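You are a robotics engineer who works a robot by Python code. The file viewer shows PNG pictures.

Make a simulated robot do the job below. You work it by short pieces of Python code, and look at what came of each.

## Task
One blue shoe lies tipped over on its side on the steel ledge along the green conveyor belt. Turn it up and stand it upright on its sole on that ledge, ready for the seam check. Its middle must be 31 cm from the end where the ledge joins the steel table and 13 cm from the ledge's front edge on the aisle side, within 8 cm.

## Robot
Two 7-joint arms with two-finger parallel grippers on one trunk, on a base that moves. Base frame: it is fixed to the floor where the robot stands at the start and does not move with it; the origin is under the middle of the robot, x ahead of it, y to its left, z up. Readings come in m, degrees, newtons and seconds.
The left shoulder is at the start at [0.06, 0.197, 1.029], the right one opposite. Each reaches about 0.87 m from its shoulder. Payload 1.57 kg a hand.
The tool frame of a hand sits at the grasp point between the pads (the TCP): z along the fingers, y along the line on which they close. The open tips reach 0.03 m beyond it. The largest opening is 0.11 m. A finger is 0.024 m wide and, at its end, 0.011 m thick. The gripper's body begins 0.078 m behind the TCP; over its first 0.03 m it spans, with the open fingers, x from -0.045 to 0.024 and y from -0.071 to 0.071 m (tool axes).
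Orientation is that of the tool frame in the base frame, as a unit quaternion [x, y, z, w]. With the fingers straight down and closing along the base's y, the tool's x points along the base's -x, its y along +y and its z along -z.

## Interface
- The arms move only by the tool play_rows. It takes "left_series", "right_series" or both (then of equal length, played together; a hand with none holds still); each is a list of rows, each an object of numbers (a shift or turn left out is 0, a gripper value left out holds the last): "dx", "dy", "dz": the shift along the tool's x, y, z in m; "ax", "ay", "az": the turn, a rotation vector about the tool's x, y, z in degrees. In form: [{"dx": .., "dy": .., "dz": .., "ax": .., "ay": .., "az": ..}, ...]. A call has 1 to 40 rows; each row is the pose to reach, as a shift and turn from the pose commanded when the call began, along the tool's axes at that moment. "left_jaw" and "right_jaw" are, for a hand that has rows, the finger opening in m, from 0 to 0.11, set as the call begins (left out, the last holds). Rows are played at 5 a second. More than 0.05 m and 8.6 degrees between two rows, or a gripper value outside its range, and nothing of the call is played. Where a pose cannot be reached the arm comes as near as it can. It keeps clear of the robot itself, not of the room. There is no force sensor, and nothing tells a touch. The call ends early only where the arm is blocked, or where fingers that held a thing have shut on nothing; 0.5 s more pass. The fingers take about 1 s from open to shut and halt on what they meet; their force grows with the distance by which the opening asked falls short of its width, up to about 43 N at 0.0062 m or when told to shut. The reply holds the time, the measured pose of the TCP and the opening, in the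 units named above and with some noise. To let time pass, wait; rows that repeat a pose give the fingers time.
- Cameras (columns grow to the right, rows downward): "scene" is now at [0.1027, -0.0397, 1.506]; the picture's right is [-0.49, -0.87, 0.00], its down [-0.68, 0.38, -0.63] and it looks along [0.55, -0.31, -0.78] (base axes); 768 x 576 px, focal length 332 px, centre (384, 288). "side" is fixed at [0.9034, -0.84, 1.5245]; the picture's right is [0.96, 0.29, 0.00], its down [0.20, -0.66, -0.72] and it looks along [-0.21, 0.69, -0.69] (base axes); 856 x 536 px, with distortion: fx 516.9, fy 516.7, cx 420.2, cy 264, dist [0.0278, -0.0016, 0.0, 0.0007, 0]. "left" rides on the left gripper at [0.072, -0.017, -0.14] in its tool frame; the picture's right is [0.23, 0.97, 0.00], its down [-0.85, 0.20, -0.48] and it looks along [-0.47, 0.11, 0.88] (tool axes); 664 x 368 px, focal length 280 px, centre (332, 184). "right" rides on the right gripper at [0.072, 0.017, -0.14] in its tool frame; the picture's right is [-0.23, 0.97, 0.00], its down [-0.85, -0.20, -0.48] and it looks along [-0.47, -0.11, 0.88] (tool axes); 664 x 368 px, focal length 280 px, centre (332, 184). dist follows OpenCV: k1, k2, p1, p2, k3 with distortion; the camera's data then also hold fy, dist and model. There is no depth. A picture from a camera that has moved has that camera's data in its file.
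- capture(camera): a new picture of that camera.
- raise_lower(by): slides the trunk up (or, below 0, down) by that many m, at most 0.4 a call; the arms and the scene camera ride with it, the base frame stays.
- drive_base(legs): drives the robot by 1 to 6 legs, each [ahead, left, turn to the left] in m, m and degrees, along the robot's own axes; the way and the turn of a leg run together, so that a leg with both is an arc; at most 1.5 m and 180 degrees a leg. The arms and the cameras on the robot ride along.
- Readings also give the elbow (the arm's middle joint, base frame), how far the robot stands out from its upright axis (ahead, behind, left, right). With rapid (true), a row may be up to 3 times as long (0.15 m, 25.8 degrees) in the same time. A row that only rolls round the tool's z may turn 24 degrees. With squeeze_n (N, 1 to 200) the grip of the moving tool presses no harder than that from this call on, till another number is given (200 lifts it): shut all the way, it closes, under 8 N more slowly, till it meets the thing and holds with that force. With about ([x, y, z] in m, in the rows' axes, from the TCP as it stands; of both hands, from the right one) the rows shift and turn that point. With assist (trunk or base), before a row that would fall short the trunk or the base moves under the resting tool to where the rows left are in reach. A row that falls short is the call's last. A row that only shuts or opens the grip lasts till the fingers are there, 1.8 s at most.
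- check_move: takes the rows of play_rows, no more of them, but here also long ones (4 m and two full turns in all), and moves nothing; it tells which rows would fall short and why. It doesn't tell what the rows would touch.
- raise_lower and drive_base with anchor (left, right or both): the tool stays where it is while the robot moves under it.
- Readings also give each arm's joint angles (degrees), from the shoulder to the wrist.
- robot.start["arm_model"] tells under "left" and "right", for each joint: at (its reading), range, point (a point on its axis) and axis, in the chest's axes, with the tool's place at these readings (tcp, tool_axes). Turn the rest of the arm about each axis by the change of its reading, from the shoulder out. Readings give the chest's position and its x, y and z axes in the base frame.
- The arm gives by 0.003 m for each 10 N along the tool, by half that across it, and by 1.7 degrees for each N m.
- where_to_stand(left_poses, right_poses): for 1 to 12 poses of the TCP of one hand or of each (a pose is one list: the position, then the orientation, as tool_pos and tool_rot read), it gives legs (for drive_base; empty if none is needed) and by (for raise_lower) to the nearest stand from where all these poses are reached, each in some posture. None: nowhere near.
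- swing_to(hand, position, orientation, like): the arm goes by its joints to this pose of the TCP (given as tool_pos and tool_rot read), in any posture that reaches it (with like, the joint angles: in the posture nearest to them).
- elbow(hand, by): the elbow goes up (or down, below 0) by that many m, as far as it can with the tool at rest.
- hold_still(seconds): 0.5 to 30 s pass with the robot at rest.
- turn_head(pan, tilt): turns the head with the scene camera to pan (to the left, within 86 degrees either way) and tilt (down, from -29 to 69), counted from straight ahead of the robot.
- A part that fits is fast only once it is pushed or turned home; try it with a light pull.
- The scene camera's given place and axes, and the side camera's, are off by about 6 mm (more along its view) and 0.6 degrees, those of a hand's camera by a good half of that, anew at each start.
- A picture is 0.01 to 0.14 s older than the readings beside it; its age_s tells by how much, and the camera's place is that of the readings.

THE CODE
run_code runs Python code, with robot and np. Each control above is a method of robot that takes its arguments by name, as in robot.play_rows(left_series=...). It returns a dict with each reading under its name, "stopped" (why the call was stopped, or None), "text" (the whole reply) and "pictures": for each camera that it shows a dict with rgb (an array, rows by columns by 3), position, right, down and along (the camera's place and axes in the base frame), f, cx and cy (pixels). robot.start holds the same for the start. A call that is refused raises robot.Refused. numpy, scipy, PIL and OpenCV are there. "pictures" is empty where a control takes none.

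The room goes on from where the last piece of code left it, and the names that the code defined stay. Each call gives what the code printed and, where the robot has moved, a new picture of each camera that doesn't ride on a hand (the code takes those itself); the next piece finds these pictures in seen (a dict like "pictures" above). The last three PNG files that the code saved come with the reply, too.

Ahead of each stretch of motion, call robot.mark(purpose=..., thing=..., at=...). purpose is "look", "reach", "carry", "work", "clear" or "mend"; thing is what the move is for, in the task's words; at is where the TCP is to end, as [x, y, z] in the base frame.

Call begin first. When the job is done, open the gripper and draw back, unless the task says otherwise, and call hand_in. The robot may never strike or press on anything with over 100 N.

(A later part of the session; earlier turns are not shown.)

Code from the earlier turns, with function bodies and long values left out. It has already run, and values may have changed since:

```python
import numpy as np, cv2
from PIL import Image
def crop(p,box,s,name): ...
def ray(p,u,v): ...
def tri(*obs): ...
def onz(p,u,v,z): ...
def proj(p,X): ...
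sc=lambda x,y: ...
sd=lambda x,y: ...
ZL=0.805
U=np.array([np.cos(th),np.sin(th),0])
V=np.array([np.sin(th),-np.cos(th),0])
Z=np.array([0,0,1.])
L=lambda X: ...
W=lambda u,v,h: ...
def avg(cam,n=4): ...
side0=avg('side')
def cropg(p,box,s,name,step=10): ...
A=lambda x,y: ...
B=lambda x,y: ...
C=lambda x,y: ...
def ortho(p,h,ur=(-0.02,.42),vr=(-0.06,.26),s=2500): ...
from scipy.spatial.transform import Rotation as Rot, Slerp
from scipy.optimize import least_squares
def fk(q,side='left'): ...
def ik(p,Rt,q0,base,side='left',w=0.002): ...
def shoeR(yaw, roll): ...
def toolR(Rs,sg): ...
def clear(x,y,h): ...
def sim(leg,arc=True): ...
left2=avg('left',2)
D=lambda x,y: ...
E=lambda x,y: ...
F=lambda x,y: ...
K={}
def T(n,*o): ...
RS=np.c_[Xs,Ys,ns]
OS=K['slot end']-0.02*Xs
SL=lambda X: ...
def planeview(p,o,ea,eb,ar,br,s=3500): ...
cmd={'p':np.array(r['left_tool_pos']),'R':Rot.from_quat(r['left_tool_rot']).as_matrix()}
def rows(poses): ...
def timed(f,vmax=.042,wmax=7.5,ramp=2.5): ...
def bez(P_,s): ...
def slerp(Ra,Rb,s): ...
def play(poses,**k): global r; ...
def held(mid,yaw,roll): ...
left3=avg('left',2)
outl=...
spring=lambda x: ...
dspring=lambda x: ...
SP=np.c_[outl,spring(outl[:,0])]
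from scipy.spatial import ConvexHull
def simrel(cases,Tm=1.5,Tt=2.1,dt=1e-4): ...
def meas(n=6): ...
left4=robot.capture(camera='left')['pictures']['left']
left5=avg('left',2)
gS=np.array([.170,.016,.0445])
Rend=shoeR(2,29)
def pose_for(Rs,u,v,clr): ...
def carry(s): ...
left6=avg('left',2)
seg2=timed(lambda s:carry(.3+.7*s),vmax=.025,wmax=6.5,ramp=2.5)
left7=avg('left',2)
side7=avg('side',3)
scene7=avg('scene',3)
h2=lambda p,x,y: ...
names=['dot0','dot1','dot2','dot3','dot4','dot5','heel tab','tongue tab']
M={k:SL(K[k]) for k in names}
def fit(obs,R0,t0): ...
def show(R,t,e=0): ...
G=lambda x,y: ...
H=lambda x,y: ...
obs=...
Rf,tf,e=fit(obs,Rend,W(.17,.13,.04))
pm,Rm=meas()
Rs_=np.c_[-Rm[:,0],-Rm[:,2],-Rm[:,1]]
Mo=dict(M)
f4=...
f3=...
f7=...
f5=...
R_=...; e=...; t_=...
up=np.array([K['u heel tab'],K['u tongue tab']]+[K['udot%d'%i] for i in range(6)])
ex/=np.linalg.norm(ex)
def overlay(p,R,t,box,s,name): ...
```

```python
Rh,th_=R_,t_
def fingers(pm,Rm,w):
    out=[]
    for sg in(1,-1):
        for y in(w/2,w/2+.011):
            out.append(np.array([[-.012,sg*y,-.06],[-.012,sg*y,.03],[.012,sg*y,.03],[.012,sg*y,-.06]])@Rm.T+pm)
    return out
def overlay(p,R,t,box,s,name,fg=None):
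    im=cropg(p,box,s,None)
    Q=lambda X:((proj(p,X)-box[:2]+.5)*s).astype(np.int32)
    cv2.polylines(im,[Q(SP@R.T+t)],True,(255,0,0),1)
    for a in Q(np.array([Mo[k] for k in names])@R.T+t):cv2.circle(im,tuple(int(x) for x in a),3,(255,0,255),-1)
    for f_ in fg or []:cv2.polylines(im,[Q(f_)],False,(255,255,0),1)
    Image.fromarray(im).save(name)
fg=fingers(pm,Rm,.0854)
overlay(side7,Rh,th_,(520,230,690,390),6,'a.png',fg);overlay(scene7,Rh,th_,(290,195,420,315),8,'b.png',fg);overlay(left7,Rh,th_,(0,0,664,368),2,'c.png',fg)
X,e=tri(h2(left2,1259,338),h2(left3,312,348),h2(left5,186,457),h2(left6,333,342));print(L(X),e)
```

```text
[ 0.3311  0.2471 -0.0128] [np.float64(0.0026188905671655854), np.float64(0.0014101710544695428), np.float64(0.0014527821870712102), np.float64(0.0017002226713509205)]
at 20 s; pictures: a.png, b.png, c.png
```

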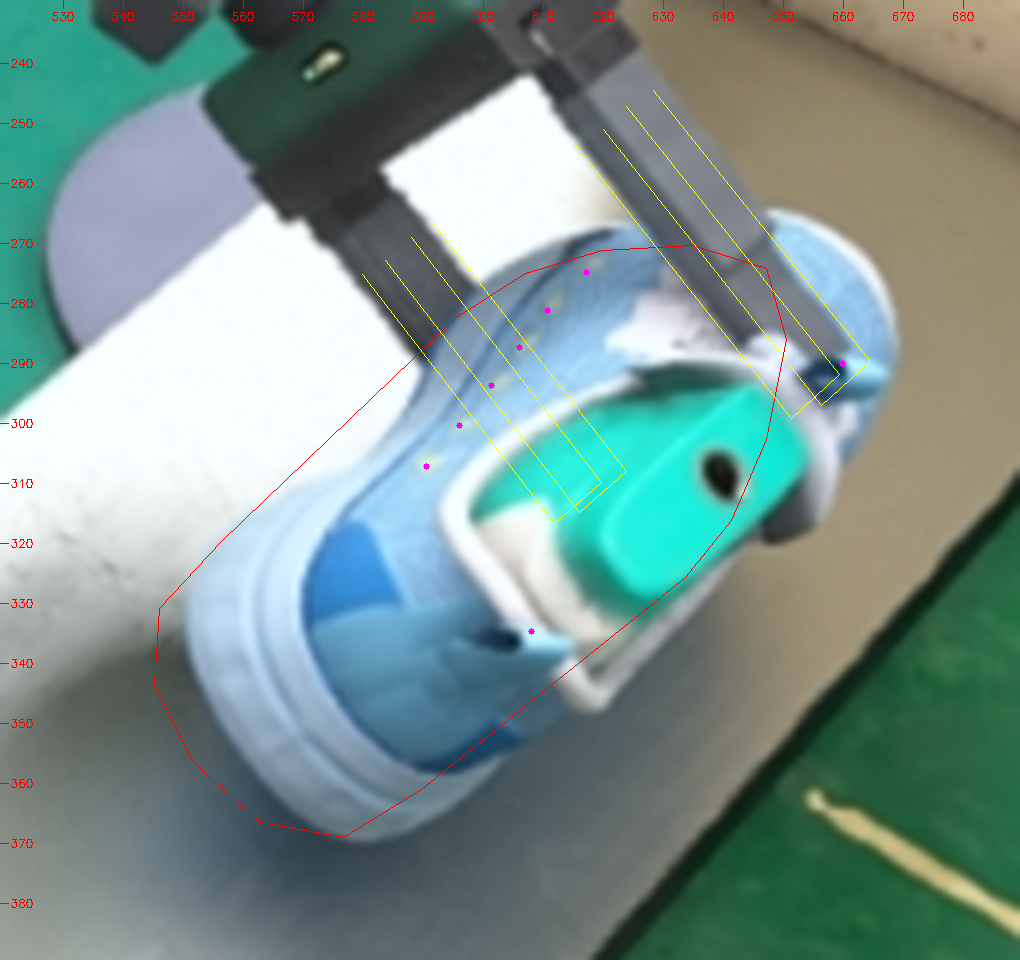

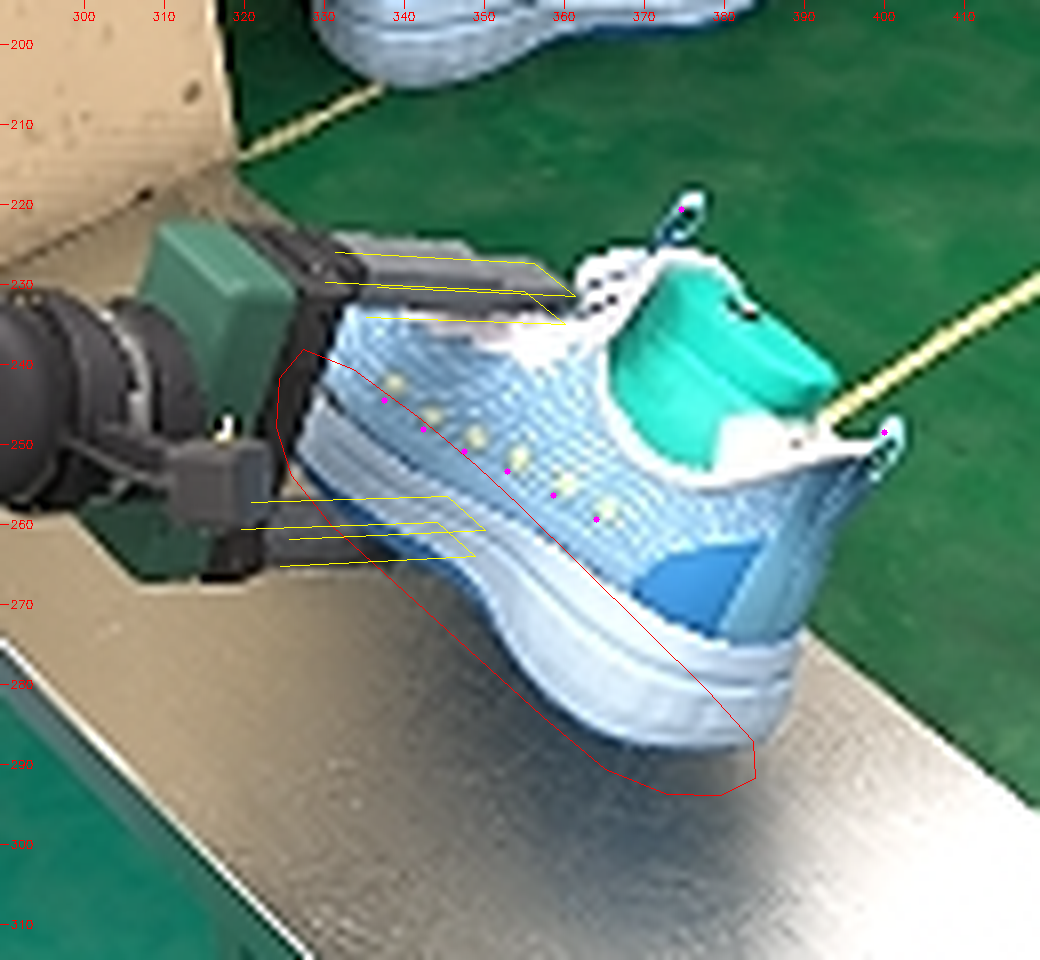

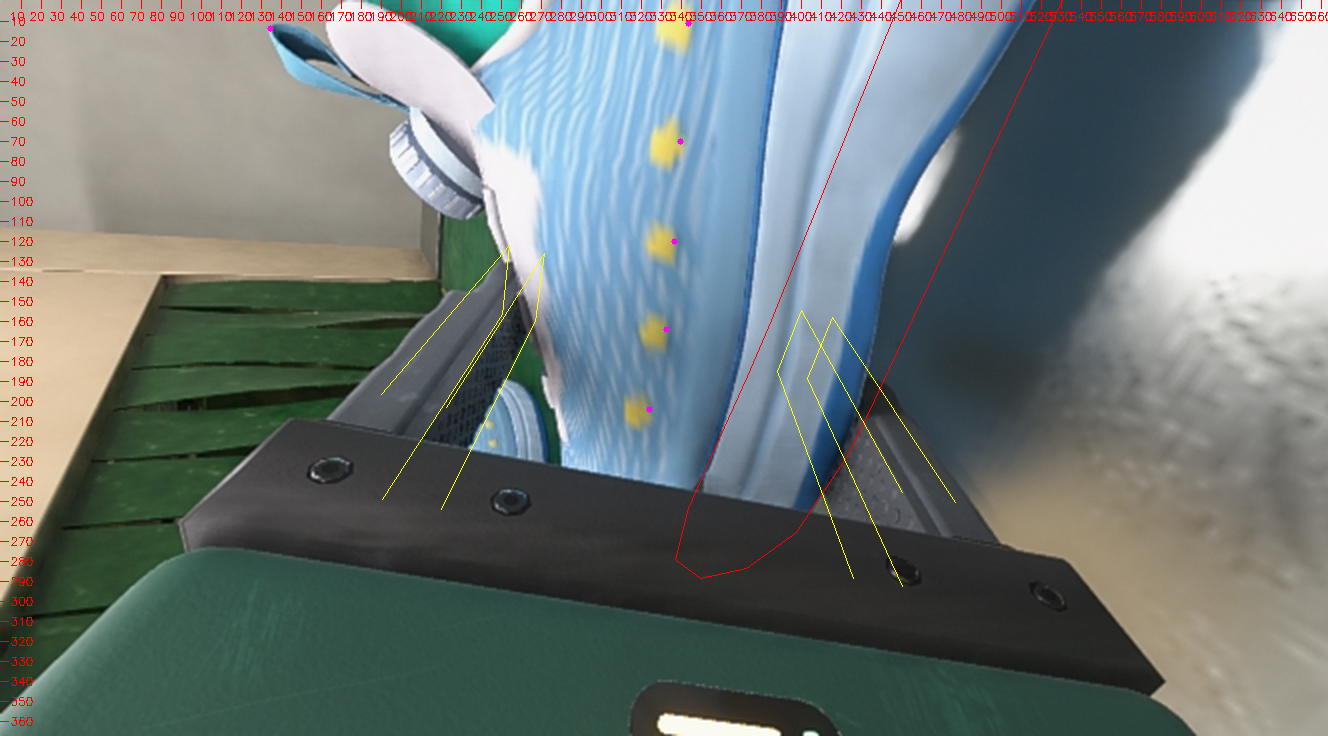

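```python
print('wall corner',L(tri(sd(975,212),H(236,166))[0]))
print('belt line',L(tri(G(812,797),D(628,38))[0]))
X,e=tri(G(722,475),H(741,305));print('hole',(X-th_)@Rh,e)
im1=cropg(scene7,(370,305,470,395),7,None);im2=cropg(side7,(395,368,545,503),5,None)
Image.fromarray(im1).save('a.png');Image.fromarray(im2).save('b.png')
spring=lambda x:np.maximum(x-.17,0)**2*2.5+np.maximum(.035-x,0)**2*6
SP=np.c_[outl,spring(outl[:,0])]
HE=ConvexHull(np.r_[SP,np.c_[outl,0*outl[:,0]+.035]]).equations;HE=np.unique(HE.round(5),axis=0);HE=HE[HE[:,2]<.5]
paths={'toe':[(.08,0,0),(.16,.01,0)],'toe+':[(.08,.01,0),(.16,.04,0)],'toe++':[(.07,.02,0),(.15,.06,0)]}
cases=[dict(n=k,path=p,phi=ph,mf=a,ml=b_,com=cm,gx=.17) for cm in[(.113,.002,.052),(.105,0,.066)] for ph in(24,28) for k,p in paths.items() for a,b_ in[(1,.8),(1.5,.8),(1,.4)]]
res=simrel(cases,Tm=1.8,Tt=2.4,dt=2.5e-4)
for c,o in zip(cases,res):print(c['com'][2],c['phi'],c['n'],c['mf'],c['ml'],*o)
```

```text
wall corner [0.6071 0.2273 0.0101]
belt line [ 0.3265  0.241  -0.0094]
hole [ 0.0782 -0.0007  0.1404] [np.float64(0.0006949934366119411), np.float64(0.000694993436612063)]
0.052 24 toe 1 0.8 [11. 17.] -7 1 24 
0.052 24 toe 1.5 0.8 [33. 22.] -12 0 24 
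0.052 24 toe 1 0.4 [112.  21.] -20 15 24 STUCK
0.052 24 toe+ 1 0.8 [11. 22.] -5 0 24 
0.052 24 toe+ 1.5 0.8 [32. 28.] -7 0 24 
0.052 24 toe+ 1 0.4 [116.  39.] -14 15 24 STUCK
0.052 24 toe++ 1 0.8 [ 9. 24.] -3 0 24 
0.052 24 toe++ 1.5 0.8 [30. 34.] -2 0 24 
0.052 24 toe++ 1 0.4 [111.  52.] -9 15 24 STUCK
0.052 28 toe 1 0.8 [ 8. 23.] -6 2 28 
0.052 28 toe 1.5 0.8 [12. 23.] -6 2 28 
0.052 28 toe 1 0.4 [95. 32.] -15 7 28 STUCK
0.052 28 toe+ 1 0.8 [10. 26.] -5 0 28 
0.052 28 toe+ 1.5 0.8 [20. 29.] -4 0 28 
0.052 28 toe+ 1 0.4 [98. 49.] -8 7 28 STUCK
0.052 28 toe++ 1 0.8 [ 7. 29.] -3 1 28 
0.052 28 toe++ 1.5 0.8 [16. 33.] -1 0 28 
0.052 28 toe++ 1 0.4 [92. 60.] -4 8 28 STUCK
0.066 24 toe 1 0.8 [ 9. 26.] -5 1 24 
0.066 24 toe 1.5 0.8 [12. 26.] -5 1 24 
0.066 24 toe 1 0.4 [14. 26.] -11 2 24 
0.066 24 toe+ 1 0.8 [ 9. 28.] -5 2 24 
0.066 24 toe+ 1.5 0.8 [15. 30.] -4 1 24 
0.066 24 toe+ 1 0.4 [17. 30.] -6 0 24 
0.066 24 toe++ 1 0.8 [ 8. 30.] -3 0 24 
0.066 24 toe++ 1.5 0.8 [ 9. 31.] -2 0 24 
0.066 24 toe++ 1 0.4 [24. 37.] -1 0 24 
0.066 28 toe 1 0.8 [10. 32.] -6 2 28 
0.066 28 toe 1.5 0.8 [10. 32.] -6 2 28 
0.066 28 toe 1 0.4 [14. 32.] -8 0 28 
0.066 28 toe+ 1 0.8 [ 8. 34.] -2 2 28 
0.066 28 toe+ 1.5 0.8 [ 7. 34.] -2 0 28 
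0.066 28 toe+ 1 0.4 [ 6. 35.] -4 0 28 
0.066 28 toe++ 1 0.8 [ 7. 38.] 0 0 28 
0.066 28 toe++ 1.5 0.8 [ 8. 38.] -1 0 28 
0.066 28 toe++ 1 0.4 [10. 38.] -1 0 28
at 20 s; pictures: a.png, b.png
```

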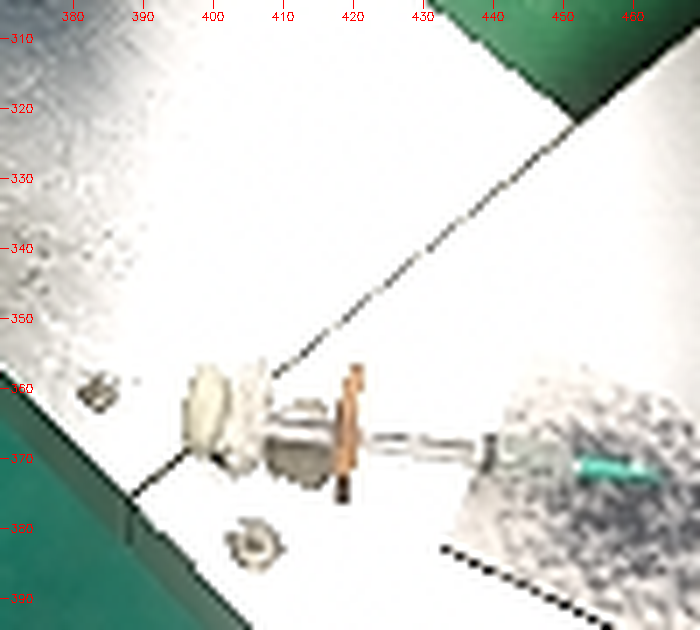

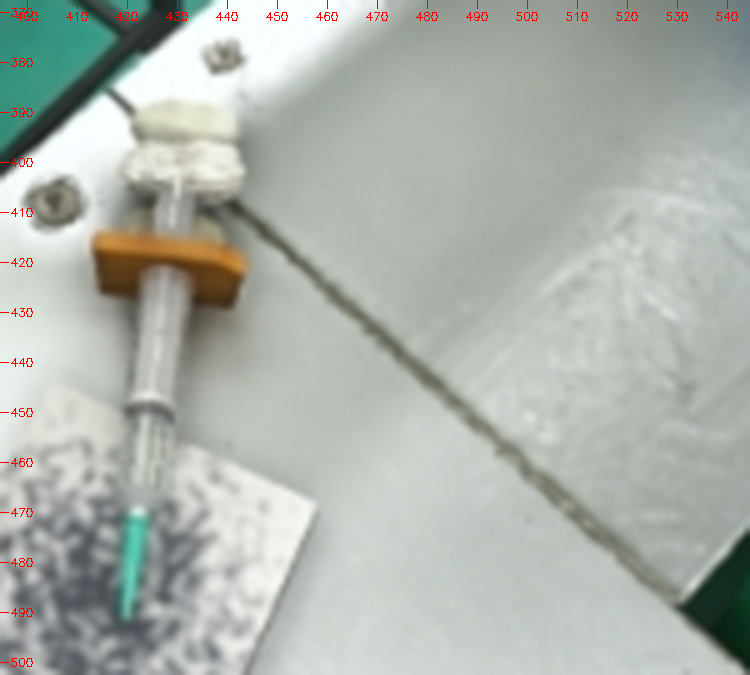

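```python
a_=lambda x,y:(scene7,370+x/7-.5,305+y/7-.5);b2=lambda x,y:(side7,395+x/5-.5,368+y/5-.5)
for n_,p,q in[('screw',(97,392),(223,55)),('screw2',(255,545),(55,203)),('front',(129,498),(108,89)),('back',(578,124),(678,603))]:
    X,e=tri(a_(*p),b2(*q));print(n_,L(X),round(e[0],4))
for k in names:
    o=[x for kk,x in obs if kk==k];print(k,L(tri(*o)[0])-L(Rh@Mo[k]+th_))
print('led',(tri(G(322,68),H(226,430))[0]-pm)@Rm)
print('tip',(tri(G(805,390),H(578,293))[0]-pm)@Rm)
```

```text
screw [ 0.0368  0.0172 -0.0013] 0.0017
screw2 [-0.0387  0.0186 -0.003 ] 0.0019
front [ 0.0016 -0.0004 -0.0036] 0.0016
back [ 0.0026  0.2283 -0.0048] 0.0003
dot0 [-0.0047  0.002   0.0067]
dot1 [-0.0039  0.0027  0.0059]
dot2 [-0.0034  0.003   0.0057]
dot3 [-0.0036  0.0029  0.007 ]
dot4 [-0.0036  0.0024  0.0077]
dot5 [-0.0042  0.0023  0.0086]
heel tab [ 0.0038  0.0076 -0.0027]
tongue tab [ 0.0023  0.0083 -0.0001]
led [ 0.0321 -0.0099 -0.1171]
tip [ 0.0184 -0.0584  0.0233]
at 20 s; pictures: none, as the robot has not moved
```

```python
p0,R0=cmd['p'].copy(),cmd['R'].copy();p1=p0-.0185*Z
robot.mark(purpose="carry",thing="blue shoe, to stand upright on its sole on the ledge",at=p1.tolist())
play([(p0+(p1-p0)*s,R0) for s in(.3,.65,.9,1)])
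left8=avg('left',2);pm8,Rm8=meas();print(L(pm8)-L(p1))
robot.mark(purpose="clear",thing="blue shoe: loosen the grip and slide the finger out under the toe",at=(p1+.15*U-.04*V).tolist())
play([(p1,R0)],left_jaw=.094)
left9=avg('left',2);pm9,Rm9=meas();print(L(pm9)-L(p1))
def track(pa,pb,ff):
    g=lambda p:cv2.cvtColor(p['rgb'],cv2.COLOR_RGB2GRAY)
    out={}
    for k,(x,y) in ff.items():
        u,v=int(round(x/2-.5)),int(round(y/2-.5));w=11
        t=pa['rgb'][max(v-w,0):v+w+1,u-w:u+w+1];v0=max(v-w-22,0);u0=max(u-w-45,0)
        m=cv2.matchTemplate(pb['rgb'][v0:v+w+23,u0:u+w+46],t,cv2.TM_CCOEFF_NORMED);_,s,_,l=cv2.minMaxLoc(m)
        if s>.7:out[k]=(x+2*(u0+l[0]-(u-w)),y+2*(v0+l[1]-max(v-w,0)))
    return out
for p in(left8,left9):
    ff=track(left7,p,f7);print(ff);R_,t_,e=fit([('L'+k,h2(p,*ff[k])) for k in ff],Rh,th_);show(R_,t_,e)
Image.fromarray(left9['rgb']).resize((1328,736),Image.LANCZOS).save('a.png')
side9=avg('side',3);scene9=avg('scene',3)
cropg(side9,(520,230,690,390),6,'b.png',10);cropg(scene9,(290,195,420,315),8,'c.png',10);
```

```text
stopped None t 22.3 tcp [0.3448 0.1458 0.0681] err [ 0.0012  0.0004 -0.0013] [-0.1851  0.0822 -0.0705] w 0.0854 [77.5, 55.3, 17.4, 79.9, 68.3, 46.4, -32.3]
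[ 0.0012  0.0004 -0.0013]
stopped None t 23.1 tcp [0.3427 0.146  0.0689] err [-0.0009  0.0006 -0.0005] [ 0.1371  0.0353 -0.1721] w 0.0945 [77.6, 55.3, 17.6, 80.1, 68.5, 46.4, -32.6]
[-0.0009  0.0006 -0.0005]
{'dot1': (674, 26), 'dot2': (666, 146), 'dot3': (660, 244), 'dot4': (653, 333), 'dot5': (638, 412), 'tt': (271, 25), 'tong': (494, 106), 'tongtop': (327, 24)}
yaw 3.3 pitch 0.9 roll 29.8 mid [0.3051 0.1363 0.0207] heel edge [ 0.2304  0.1702 -0.0023] ball edge [ 0.35    0.1807 -0.0024] 0.34
{'dot1': (694, 38), 'dot2': (684, 156), 'dot3': (678, 252), 'dot4': (671, 339), 'dot5': (654, 418), 'tt': (289, 35), 'tong': (514, 116), 'tongtop': (347, 36)}
yaw 2.9 pitch 1.0 roll 28.9 mid [0.3052 0.1368 0.0176] heel edge [ 0.2307  0.1716 -0.005 ] ball edge [ 0.3504  0.1812 -0.0048] 0.5
at 23 s; pictures: scene, side, a.png, b.png, c.png
```

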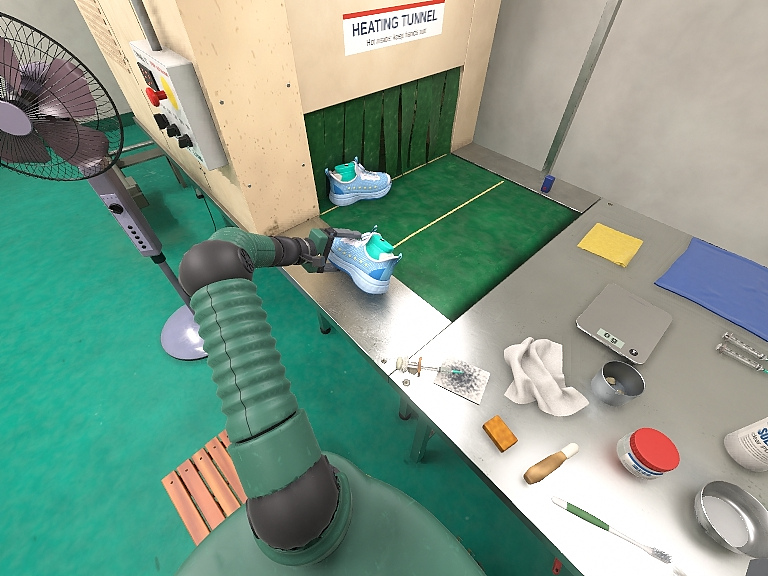

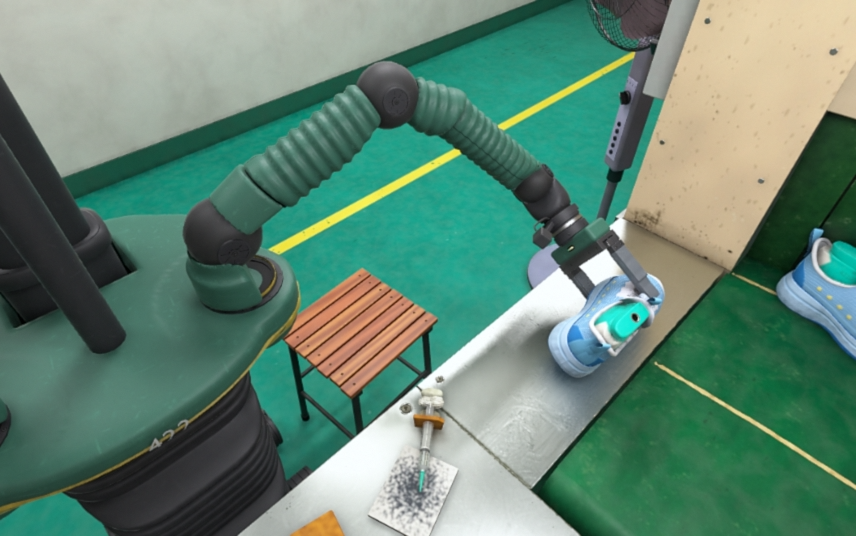

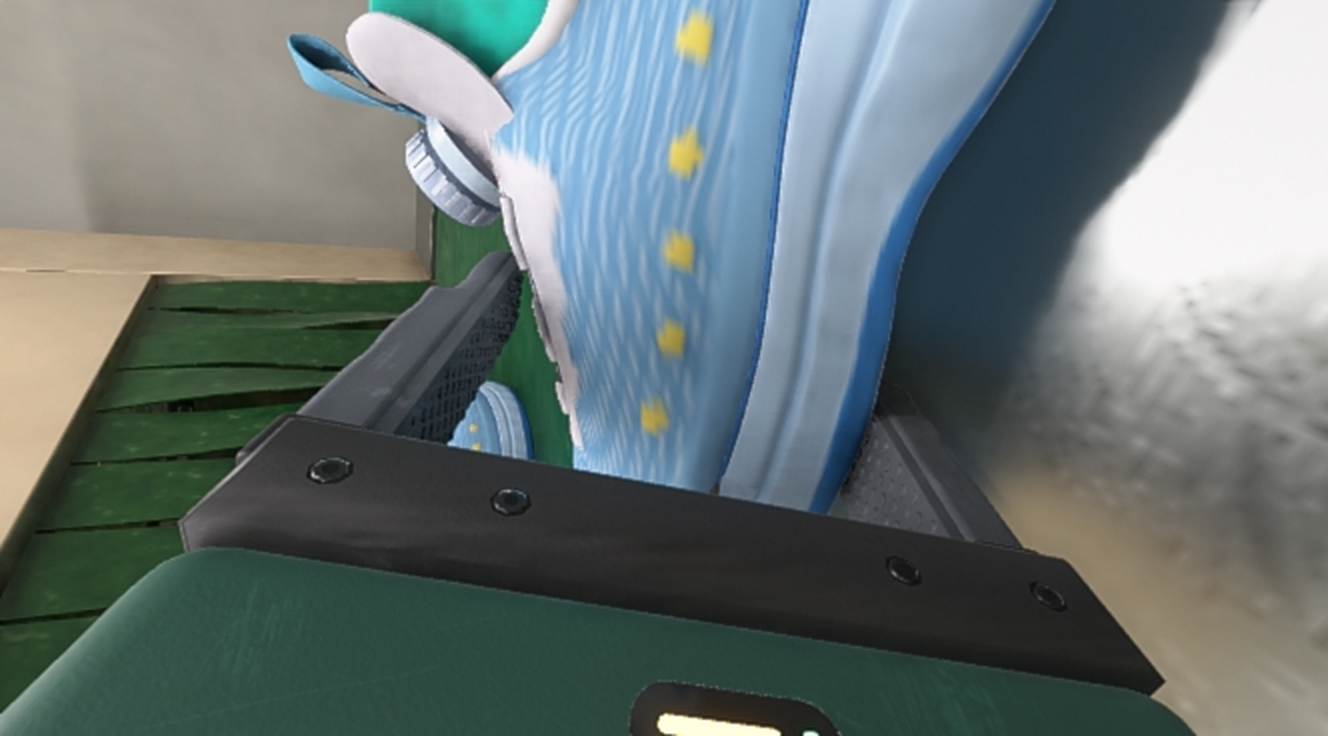

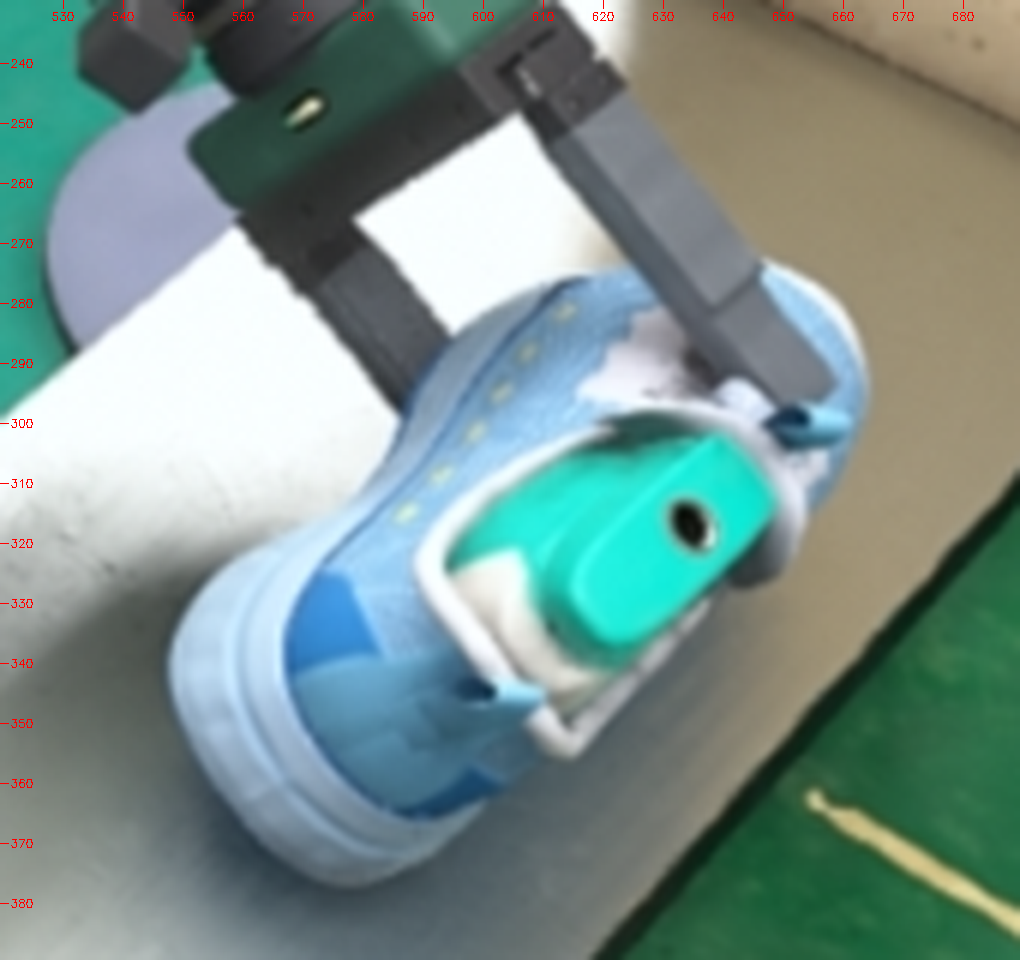

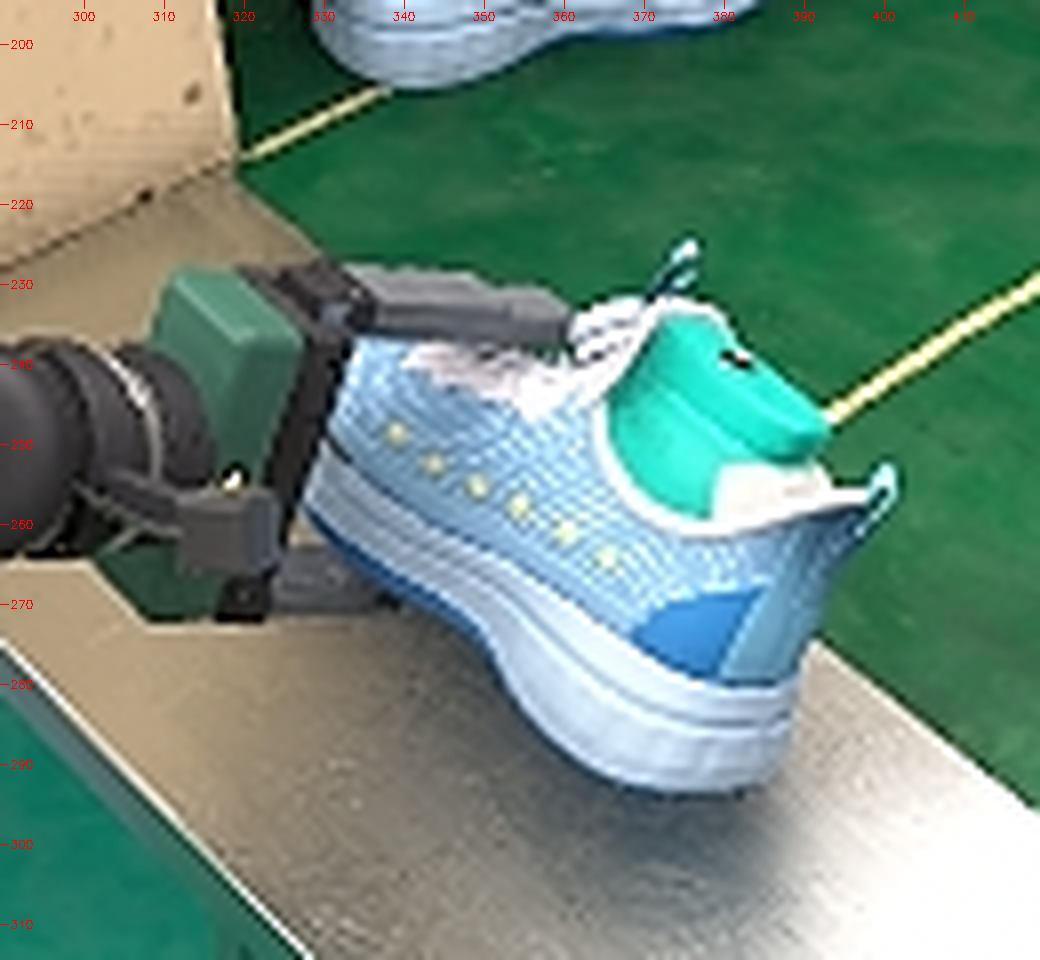

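```python
pS,RS0=cmd['p'].copy(),cmd['R'].copy()
def slide(s):
    return pS+.15*s*U-(.02*s+.02*s*s)*V-.002*min(1,s*4)*Z, Rot.from_euler('z',16*s*s,degrees=True).as_matrix()@RS0
sA=[slide(s) for s in(.02,.08,.16,.24,.30,.33)]
sB=[slide(s) for s in np.linspace(.33,1,8)[1:]]
chk=robot.check_move(left_series=rows(sA+sB))['text'];print(chk, slide(1)[1][:,2]@U)
if chk.startswith('every'):
    play(sA)
    left10=avg('left',2);Image.fromarray(left10['rgb']).resize((1328,736),Image.LANCZOS).save('a.png')
    side10=avg('side',3);scene10=avg('scene',3)
    cropg(side10,(520,230,690,390),6,'b.png',10);cropg(scene10,(290,195,420,315),8,'c.png',10);
```

```text
every row is in reach 0.2115896574799888
stopped None t 24.6 tcp [0.3934 0.1385 0.0666] err [ 0.0003  0.0019 -0.0008] [ 0.2564  0.0556 -0.1756] w 0.0945 [76.8, 61.5, 14.2, 66.5, 64.5, 50.9, -25.0]
at 25 s; pictures: scene, side, a.png, b.png, c.png
```

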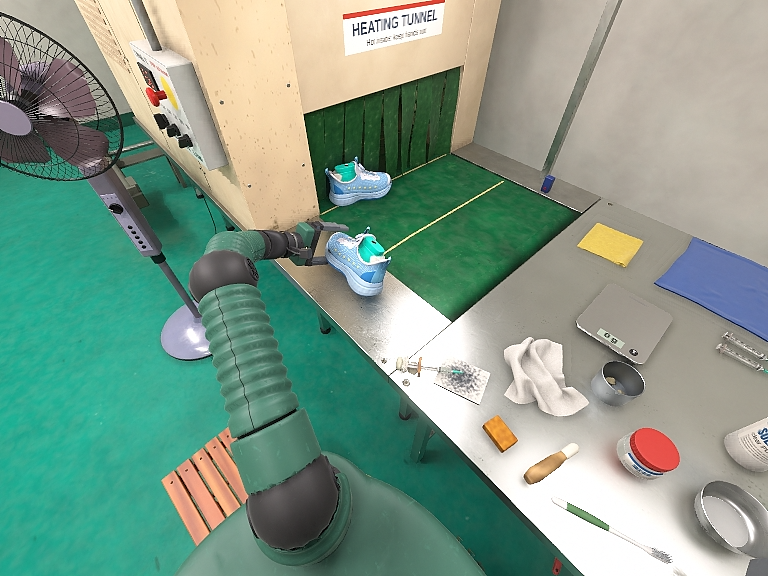

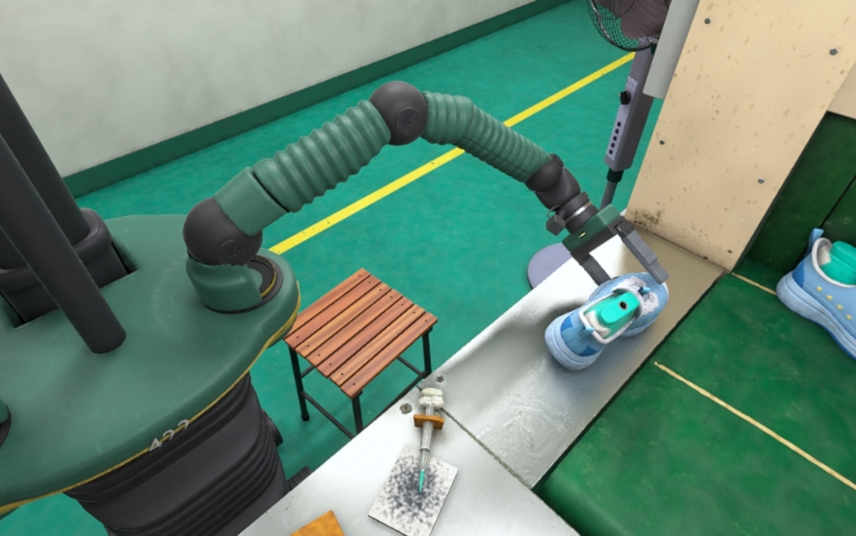

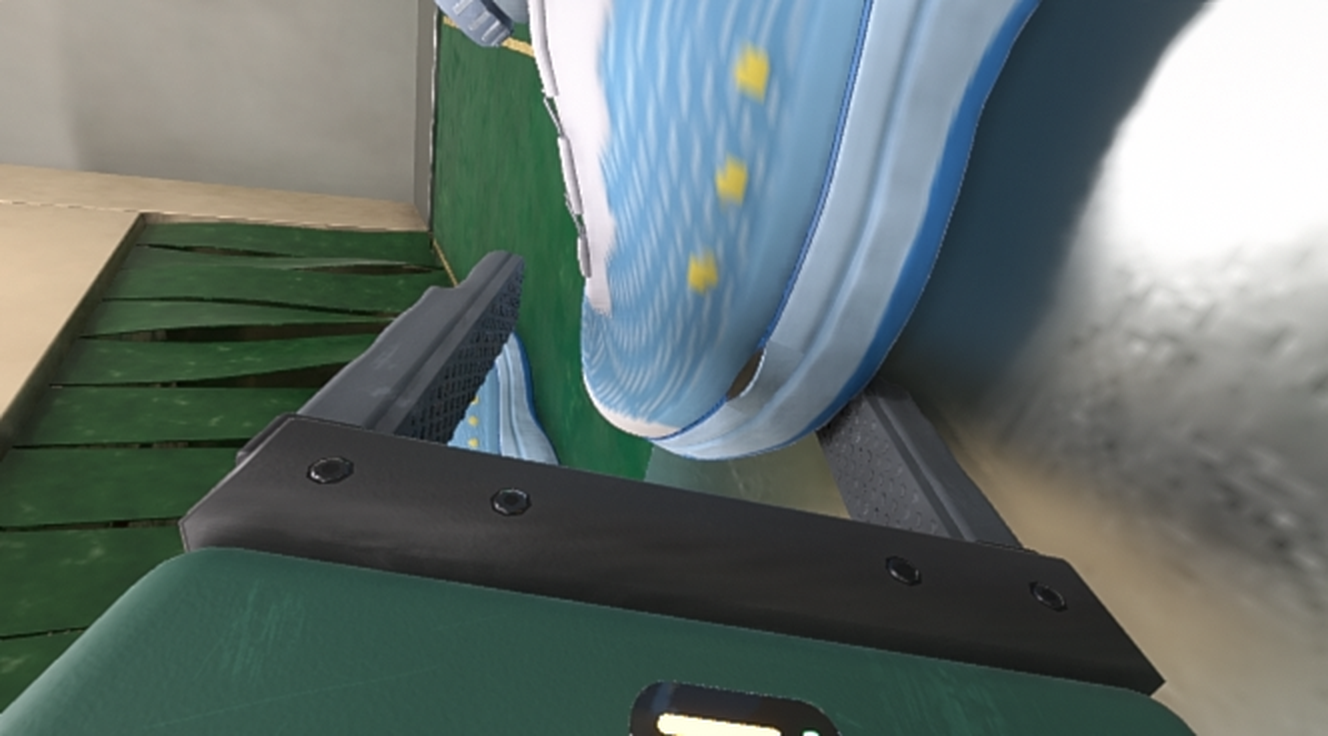

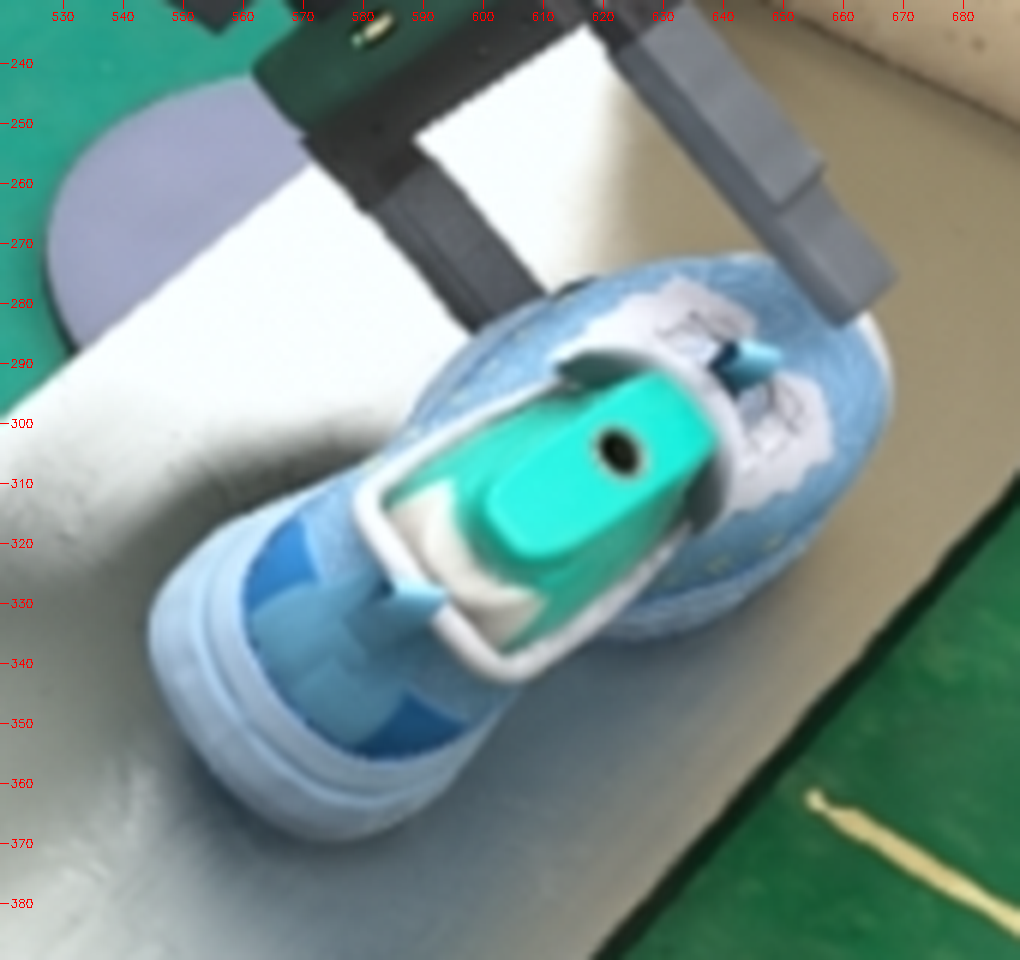

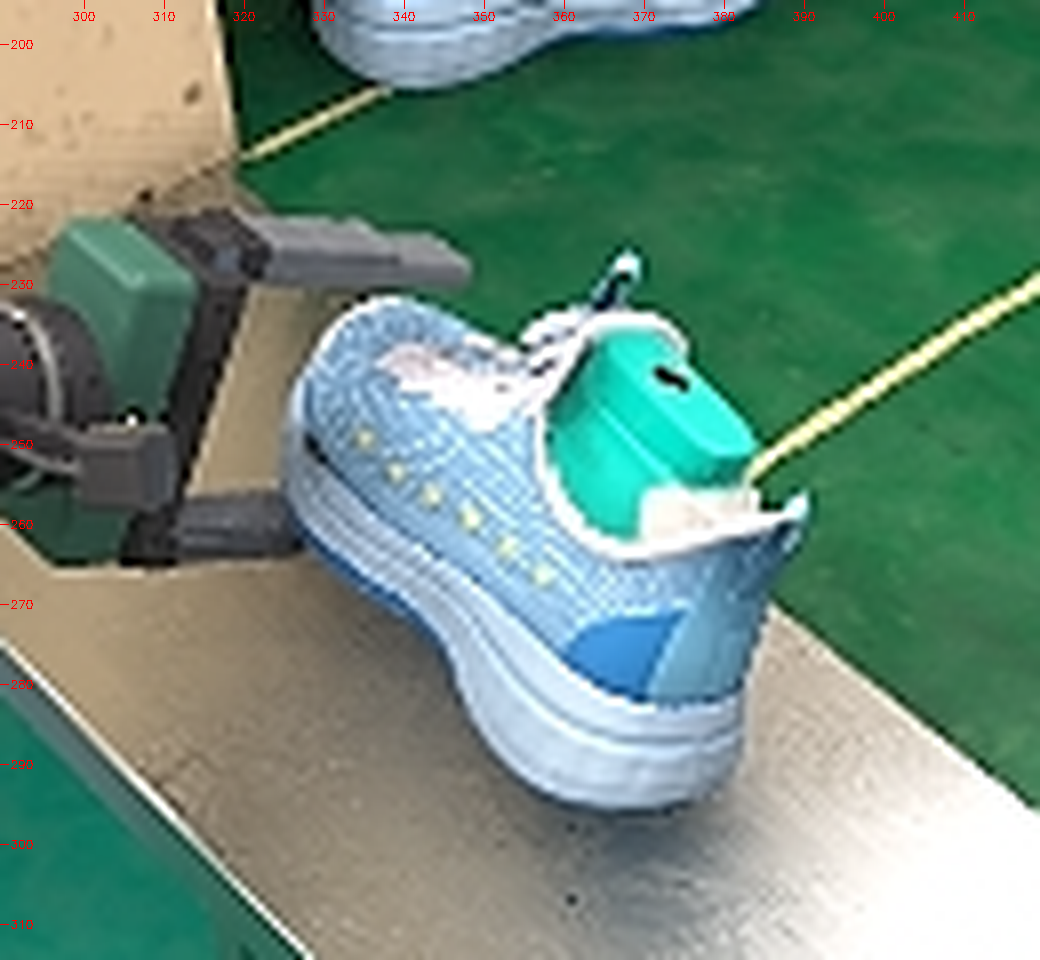

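```python
def slide2(s):
    p,R=slide(s);return p-.002*min(1,(s-.33)*6)*Z,R
play([slide2(s) for s in(.36,.43,.52,.61,.70,.78,.83)])
left11=avg('left',2);Image.fromarray(left11['rgb']).resize((1328,736),Image.LANCZOS).save('a.png')
side11=avg('side',3);scene11=avg('scene',3)
cropg(side11,(520,230,690,390),6,'b.png',10);cropg(scene11,(290,195,420,315),8,'c.png',10);
```

```text
stopped None t 27.2 tcp [0.4683 0.1161 0.0659] err [0.0002 0.0011 0.0005] [ 0.0039  0.1936 -0.4744] w 0.0945 [76.8, 68.8, 10.7, 50.9, 63.5, 50.5, -14.6]
at 27 s; pictures: scene, side, a.png, b.png, c.png
```

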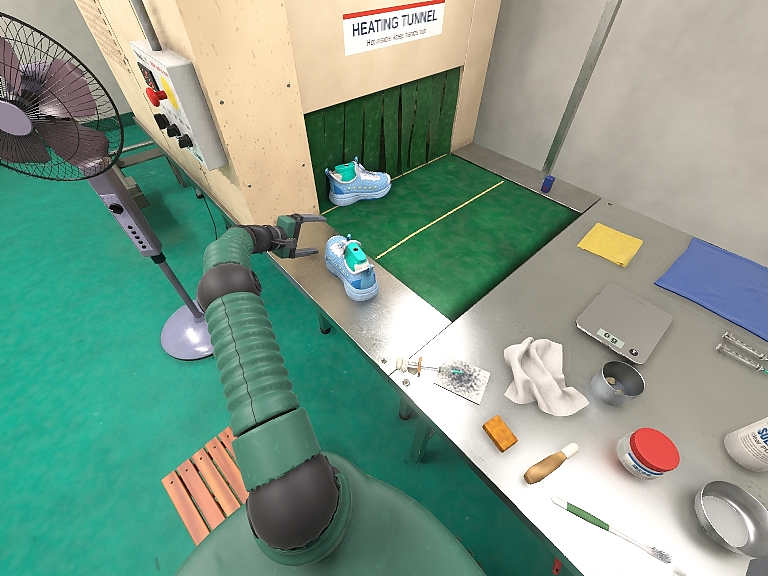

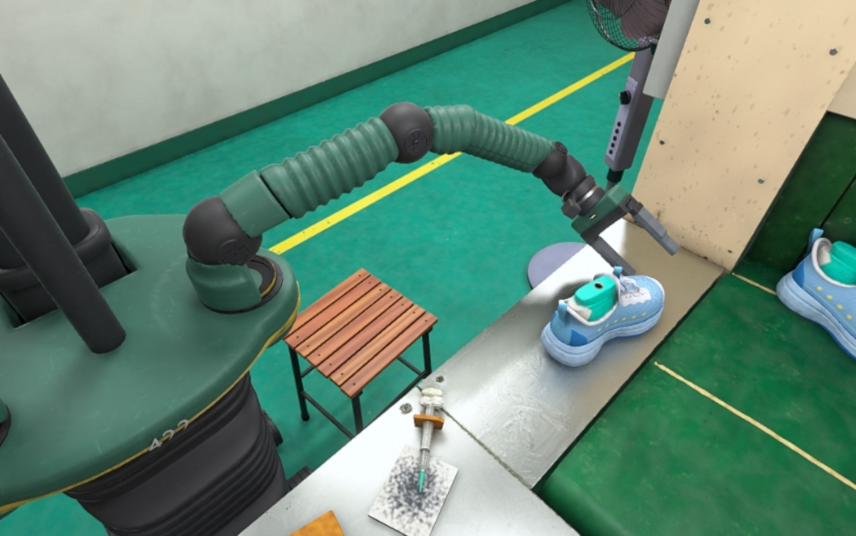

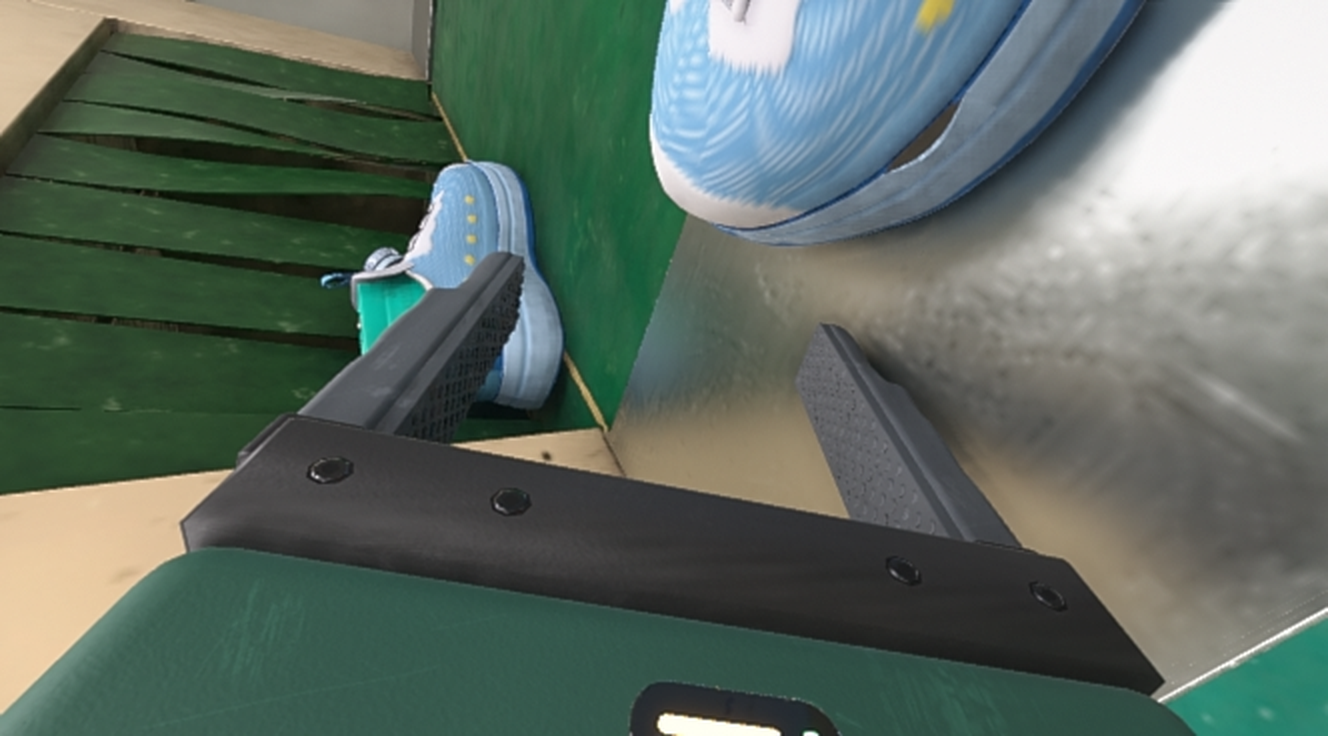

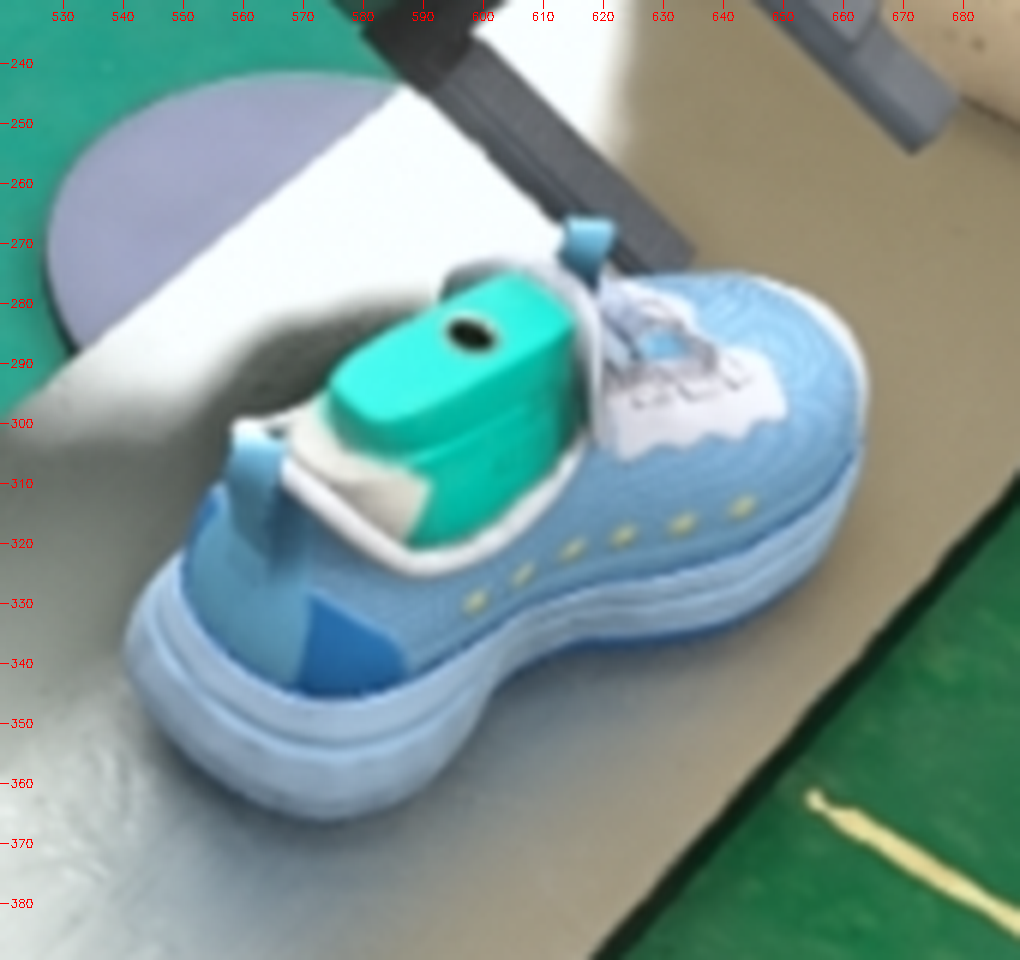

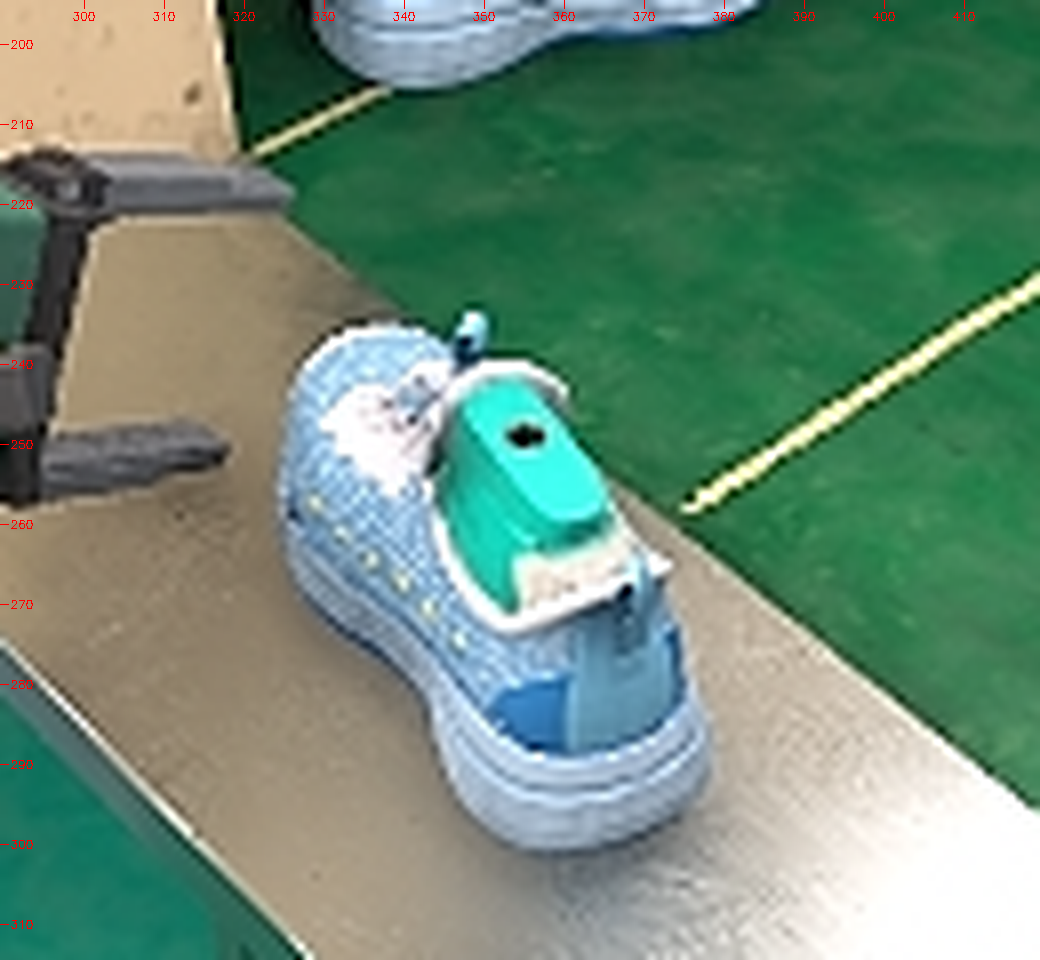

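```python
G=lambda x,y:(side11,520+x/6-.5,230+y/6-.5);H=lambda x,y:(scene11,290+x/8-.5,195+y/8-.5)
M['hole']=np.array([.0785,0,.139]);M['heel tab']=np.array([.005,0,.14]);M['tongue tab']=np.array([.1145,0,.157])
ob=[('hole',G(471,334)),('hole',H(526,435)),('heel tab',G(256,440)),('heel tab',H(634,565)),('tongue tab',G(590,222)),('tongue tab',H(475,316))]+list(zip(names[:6],[H(*a) for a in[(458,638),(429,608),(401,580),(372,556),(343,533),(317,506)]]))
Re,te,e=fit(ob,shoeR(10,0),W(.19,.11,0));show(Re,te,e)
o_=np.array([L(Re@q+te) for q in SP]);print('outline',o_.min(0),o_.max(0))
p0,R0=cmd['p'].copy(),cmd['R'].copy();pe=p0-.13*V+.13*Z-.02*U
up1=[(p0+(pe-p0)*s,R0) for s in(.05,.15)];up2=[(p0+(pe-p0)*s,R0) for s in(.27,.47,.69,.88,1)]
chk=robot.check_move(left_series=rows(up1+up2))['text'];print(chk)
if chk.startswith('every'):
    robot.mark(purpose="clear",thing="blue shoe standing upright on the ledge",at=pe.tolist())
    play(up1);play(up2,left_jaw=.11)
sideE=avg('side',2);Image.fromarray(cv2.addWeighted(side0['rgb'],.5,sideE['rgb'],.5,0)).save('a.png')
```

```text
yaw 12.4 pitch 1.9 roll 0.7 mid [0.3223 0.1386 0.0004] heel edge [ 0.2417  0.1659 -0.0026] ball edge [0.3579 0.1956 0.0014] 0.42
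outline [ 0.1971  0.0793 -0.0029] [0.4484 0.1971 0.0232]
every row is in reach
stopped None t 28.1 tcp [0.4659 0.0957 0.0819] err [ 0.0008  0.0002 -0.003 ] [ 0.0188  0.1127 -0.6119] w 0.0945 [79.2, 64.7, 11.0, 55.8, 63.6, 51.4, -15.9]
stopped None t 29.6 tcp [ 0.4469 -0.0166  0.1936] err [-0.0012 -0.0016 -0.0018] [-0.1198 -0.1854 -0.1757] w 0.1102 [90.6, 45.7, 9.8, 70.5, 61.5, 62.1, -15.5]
at 30 s; pictures: scene, side, a.png
```

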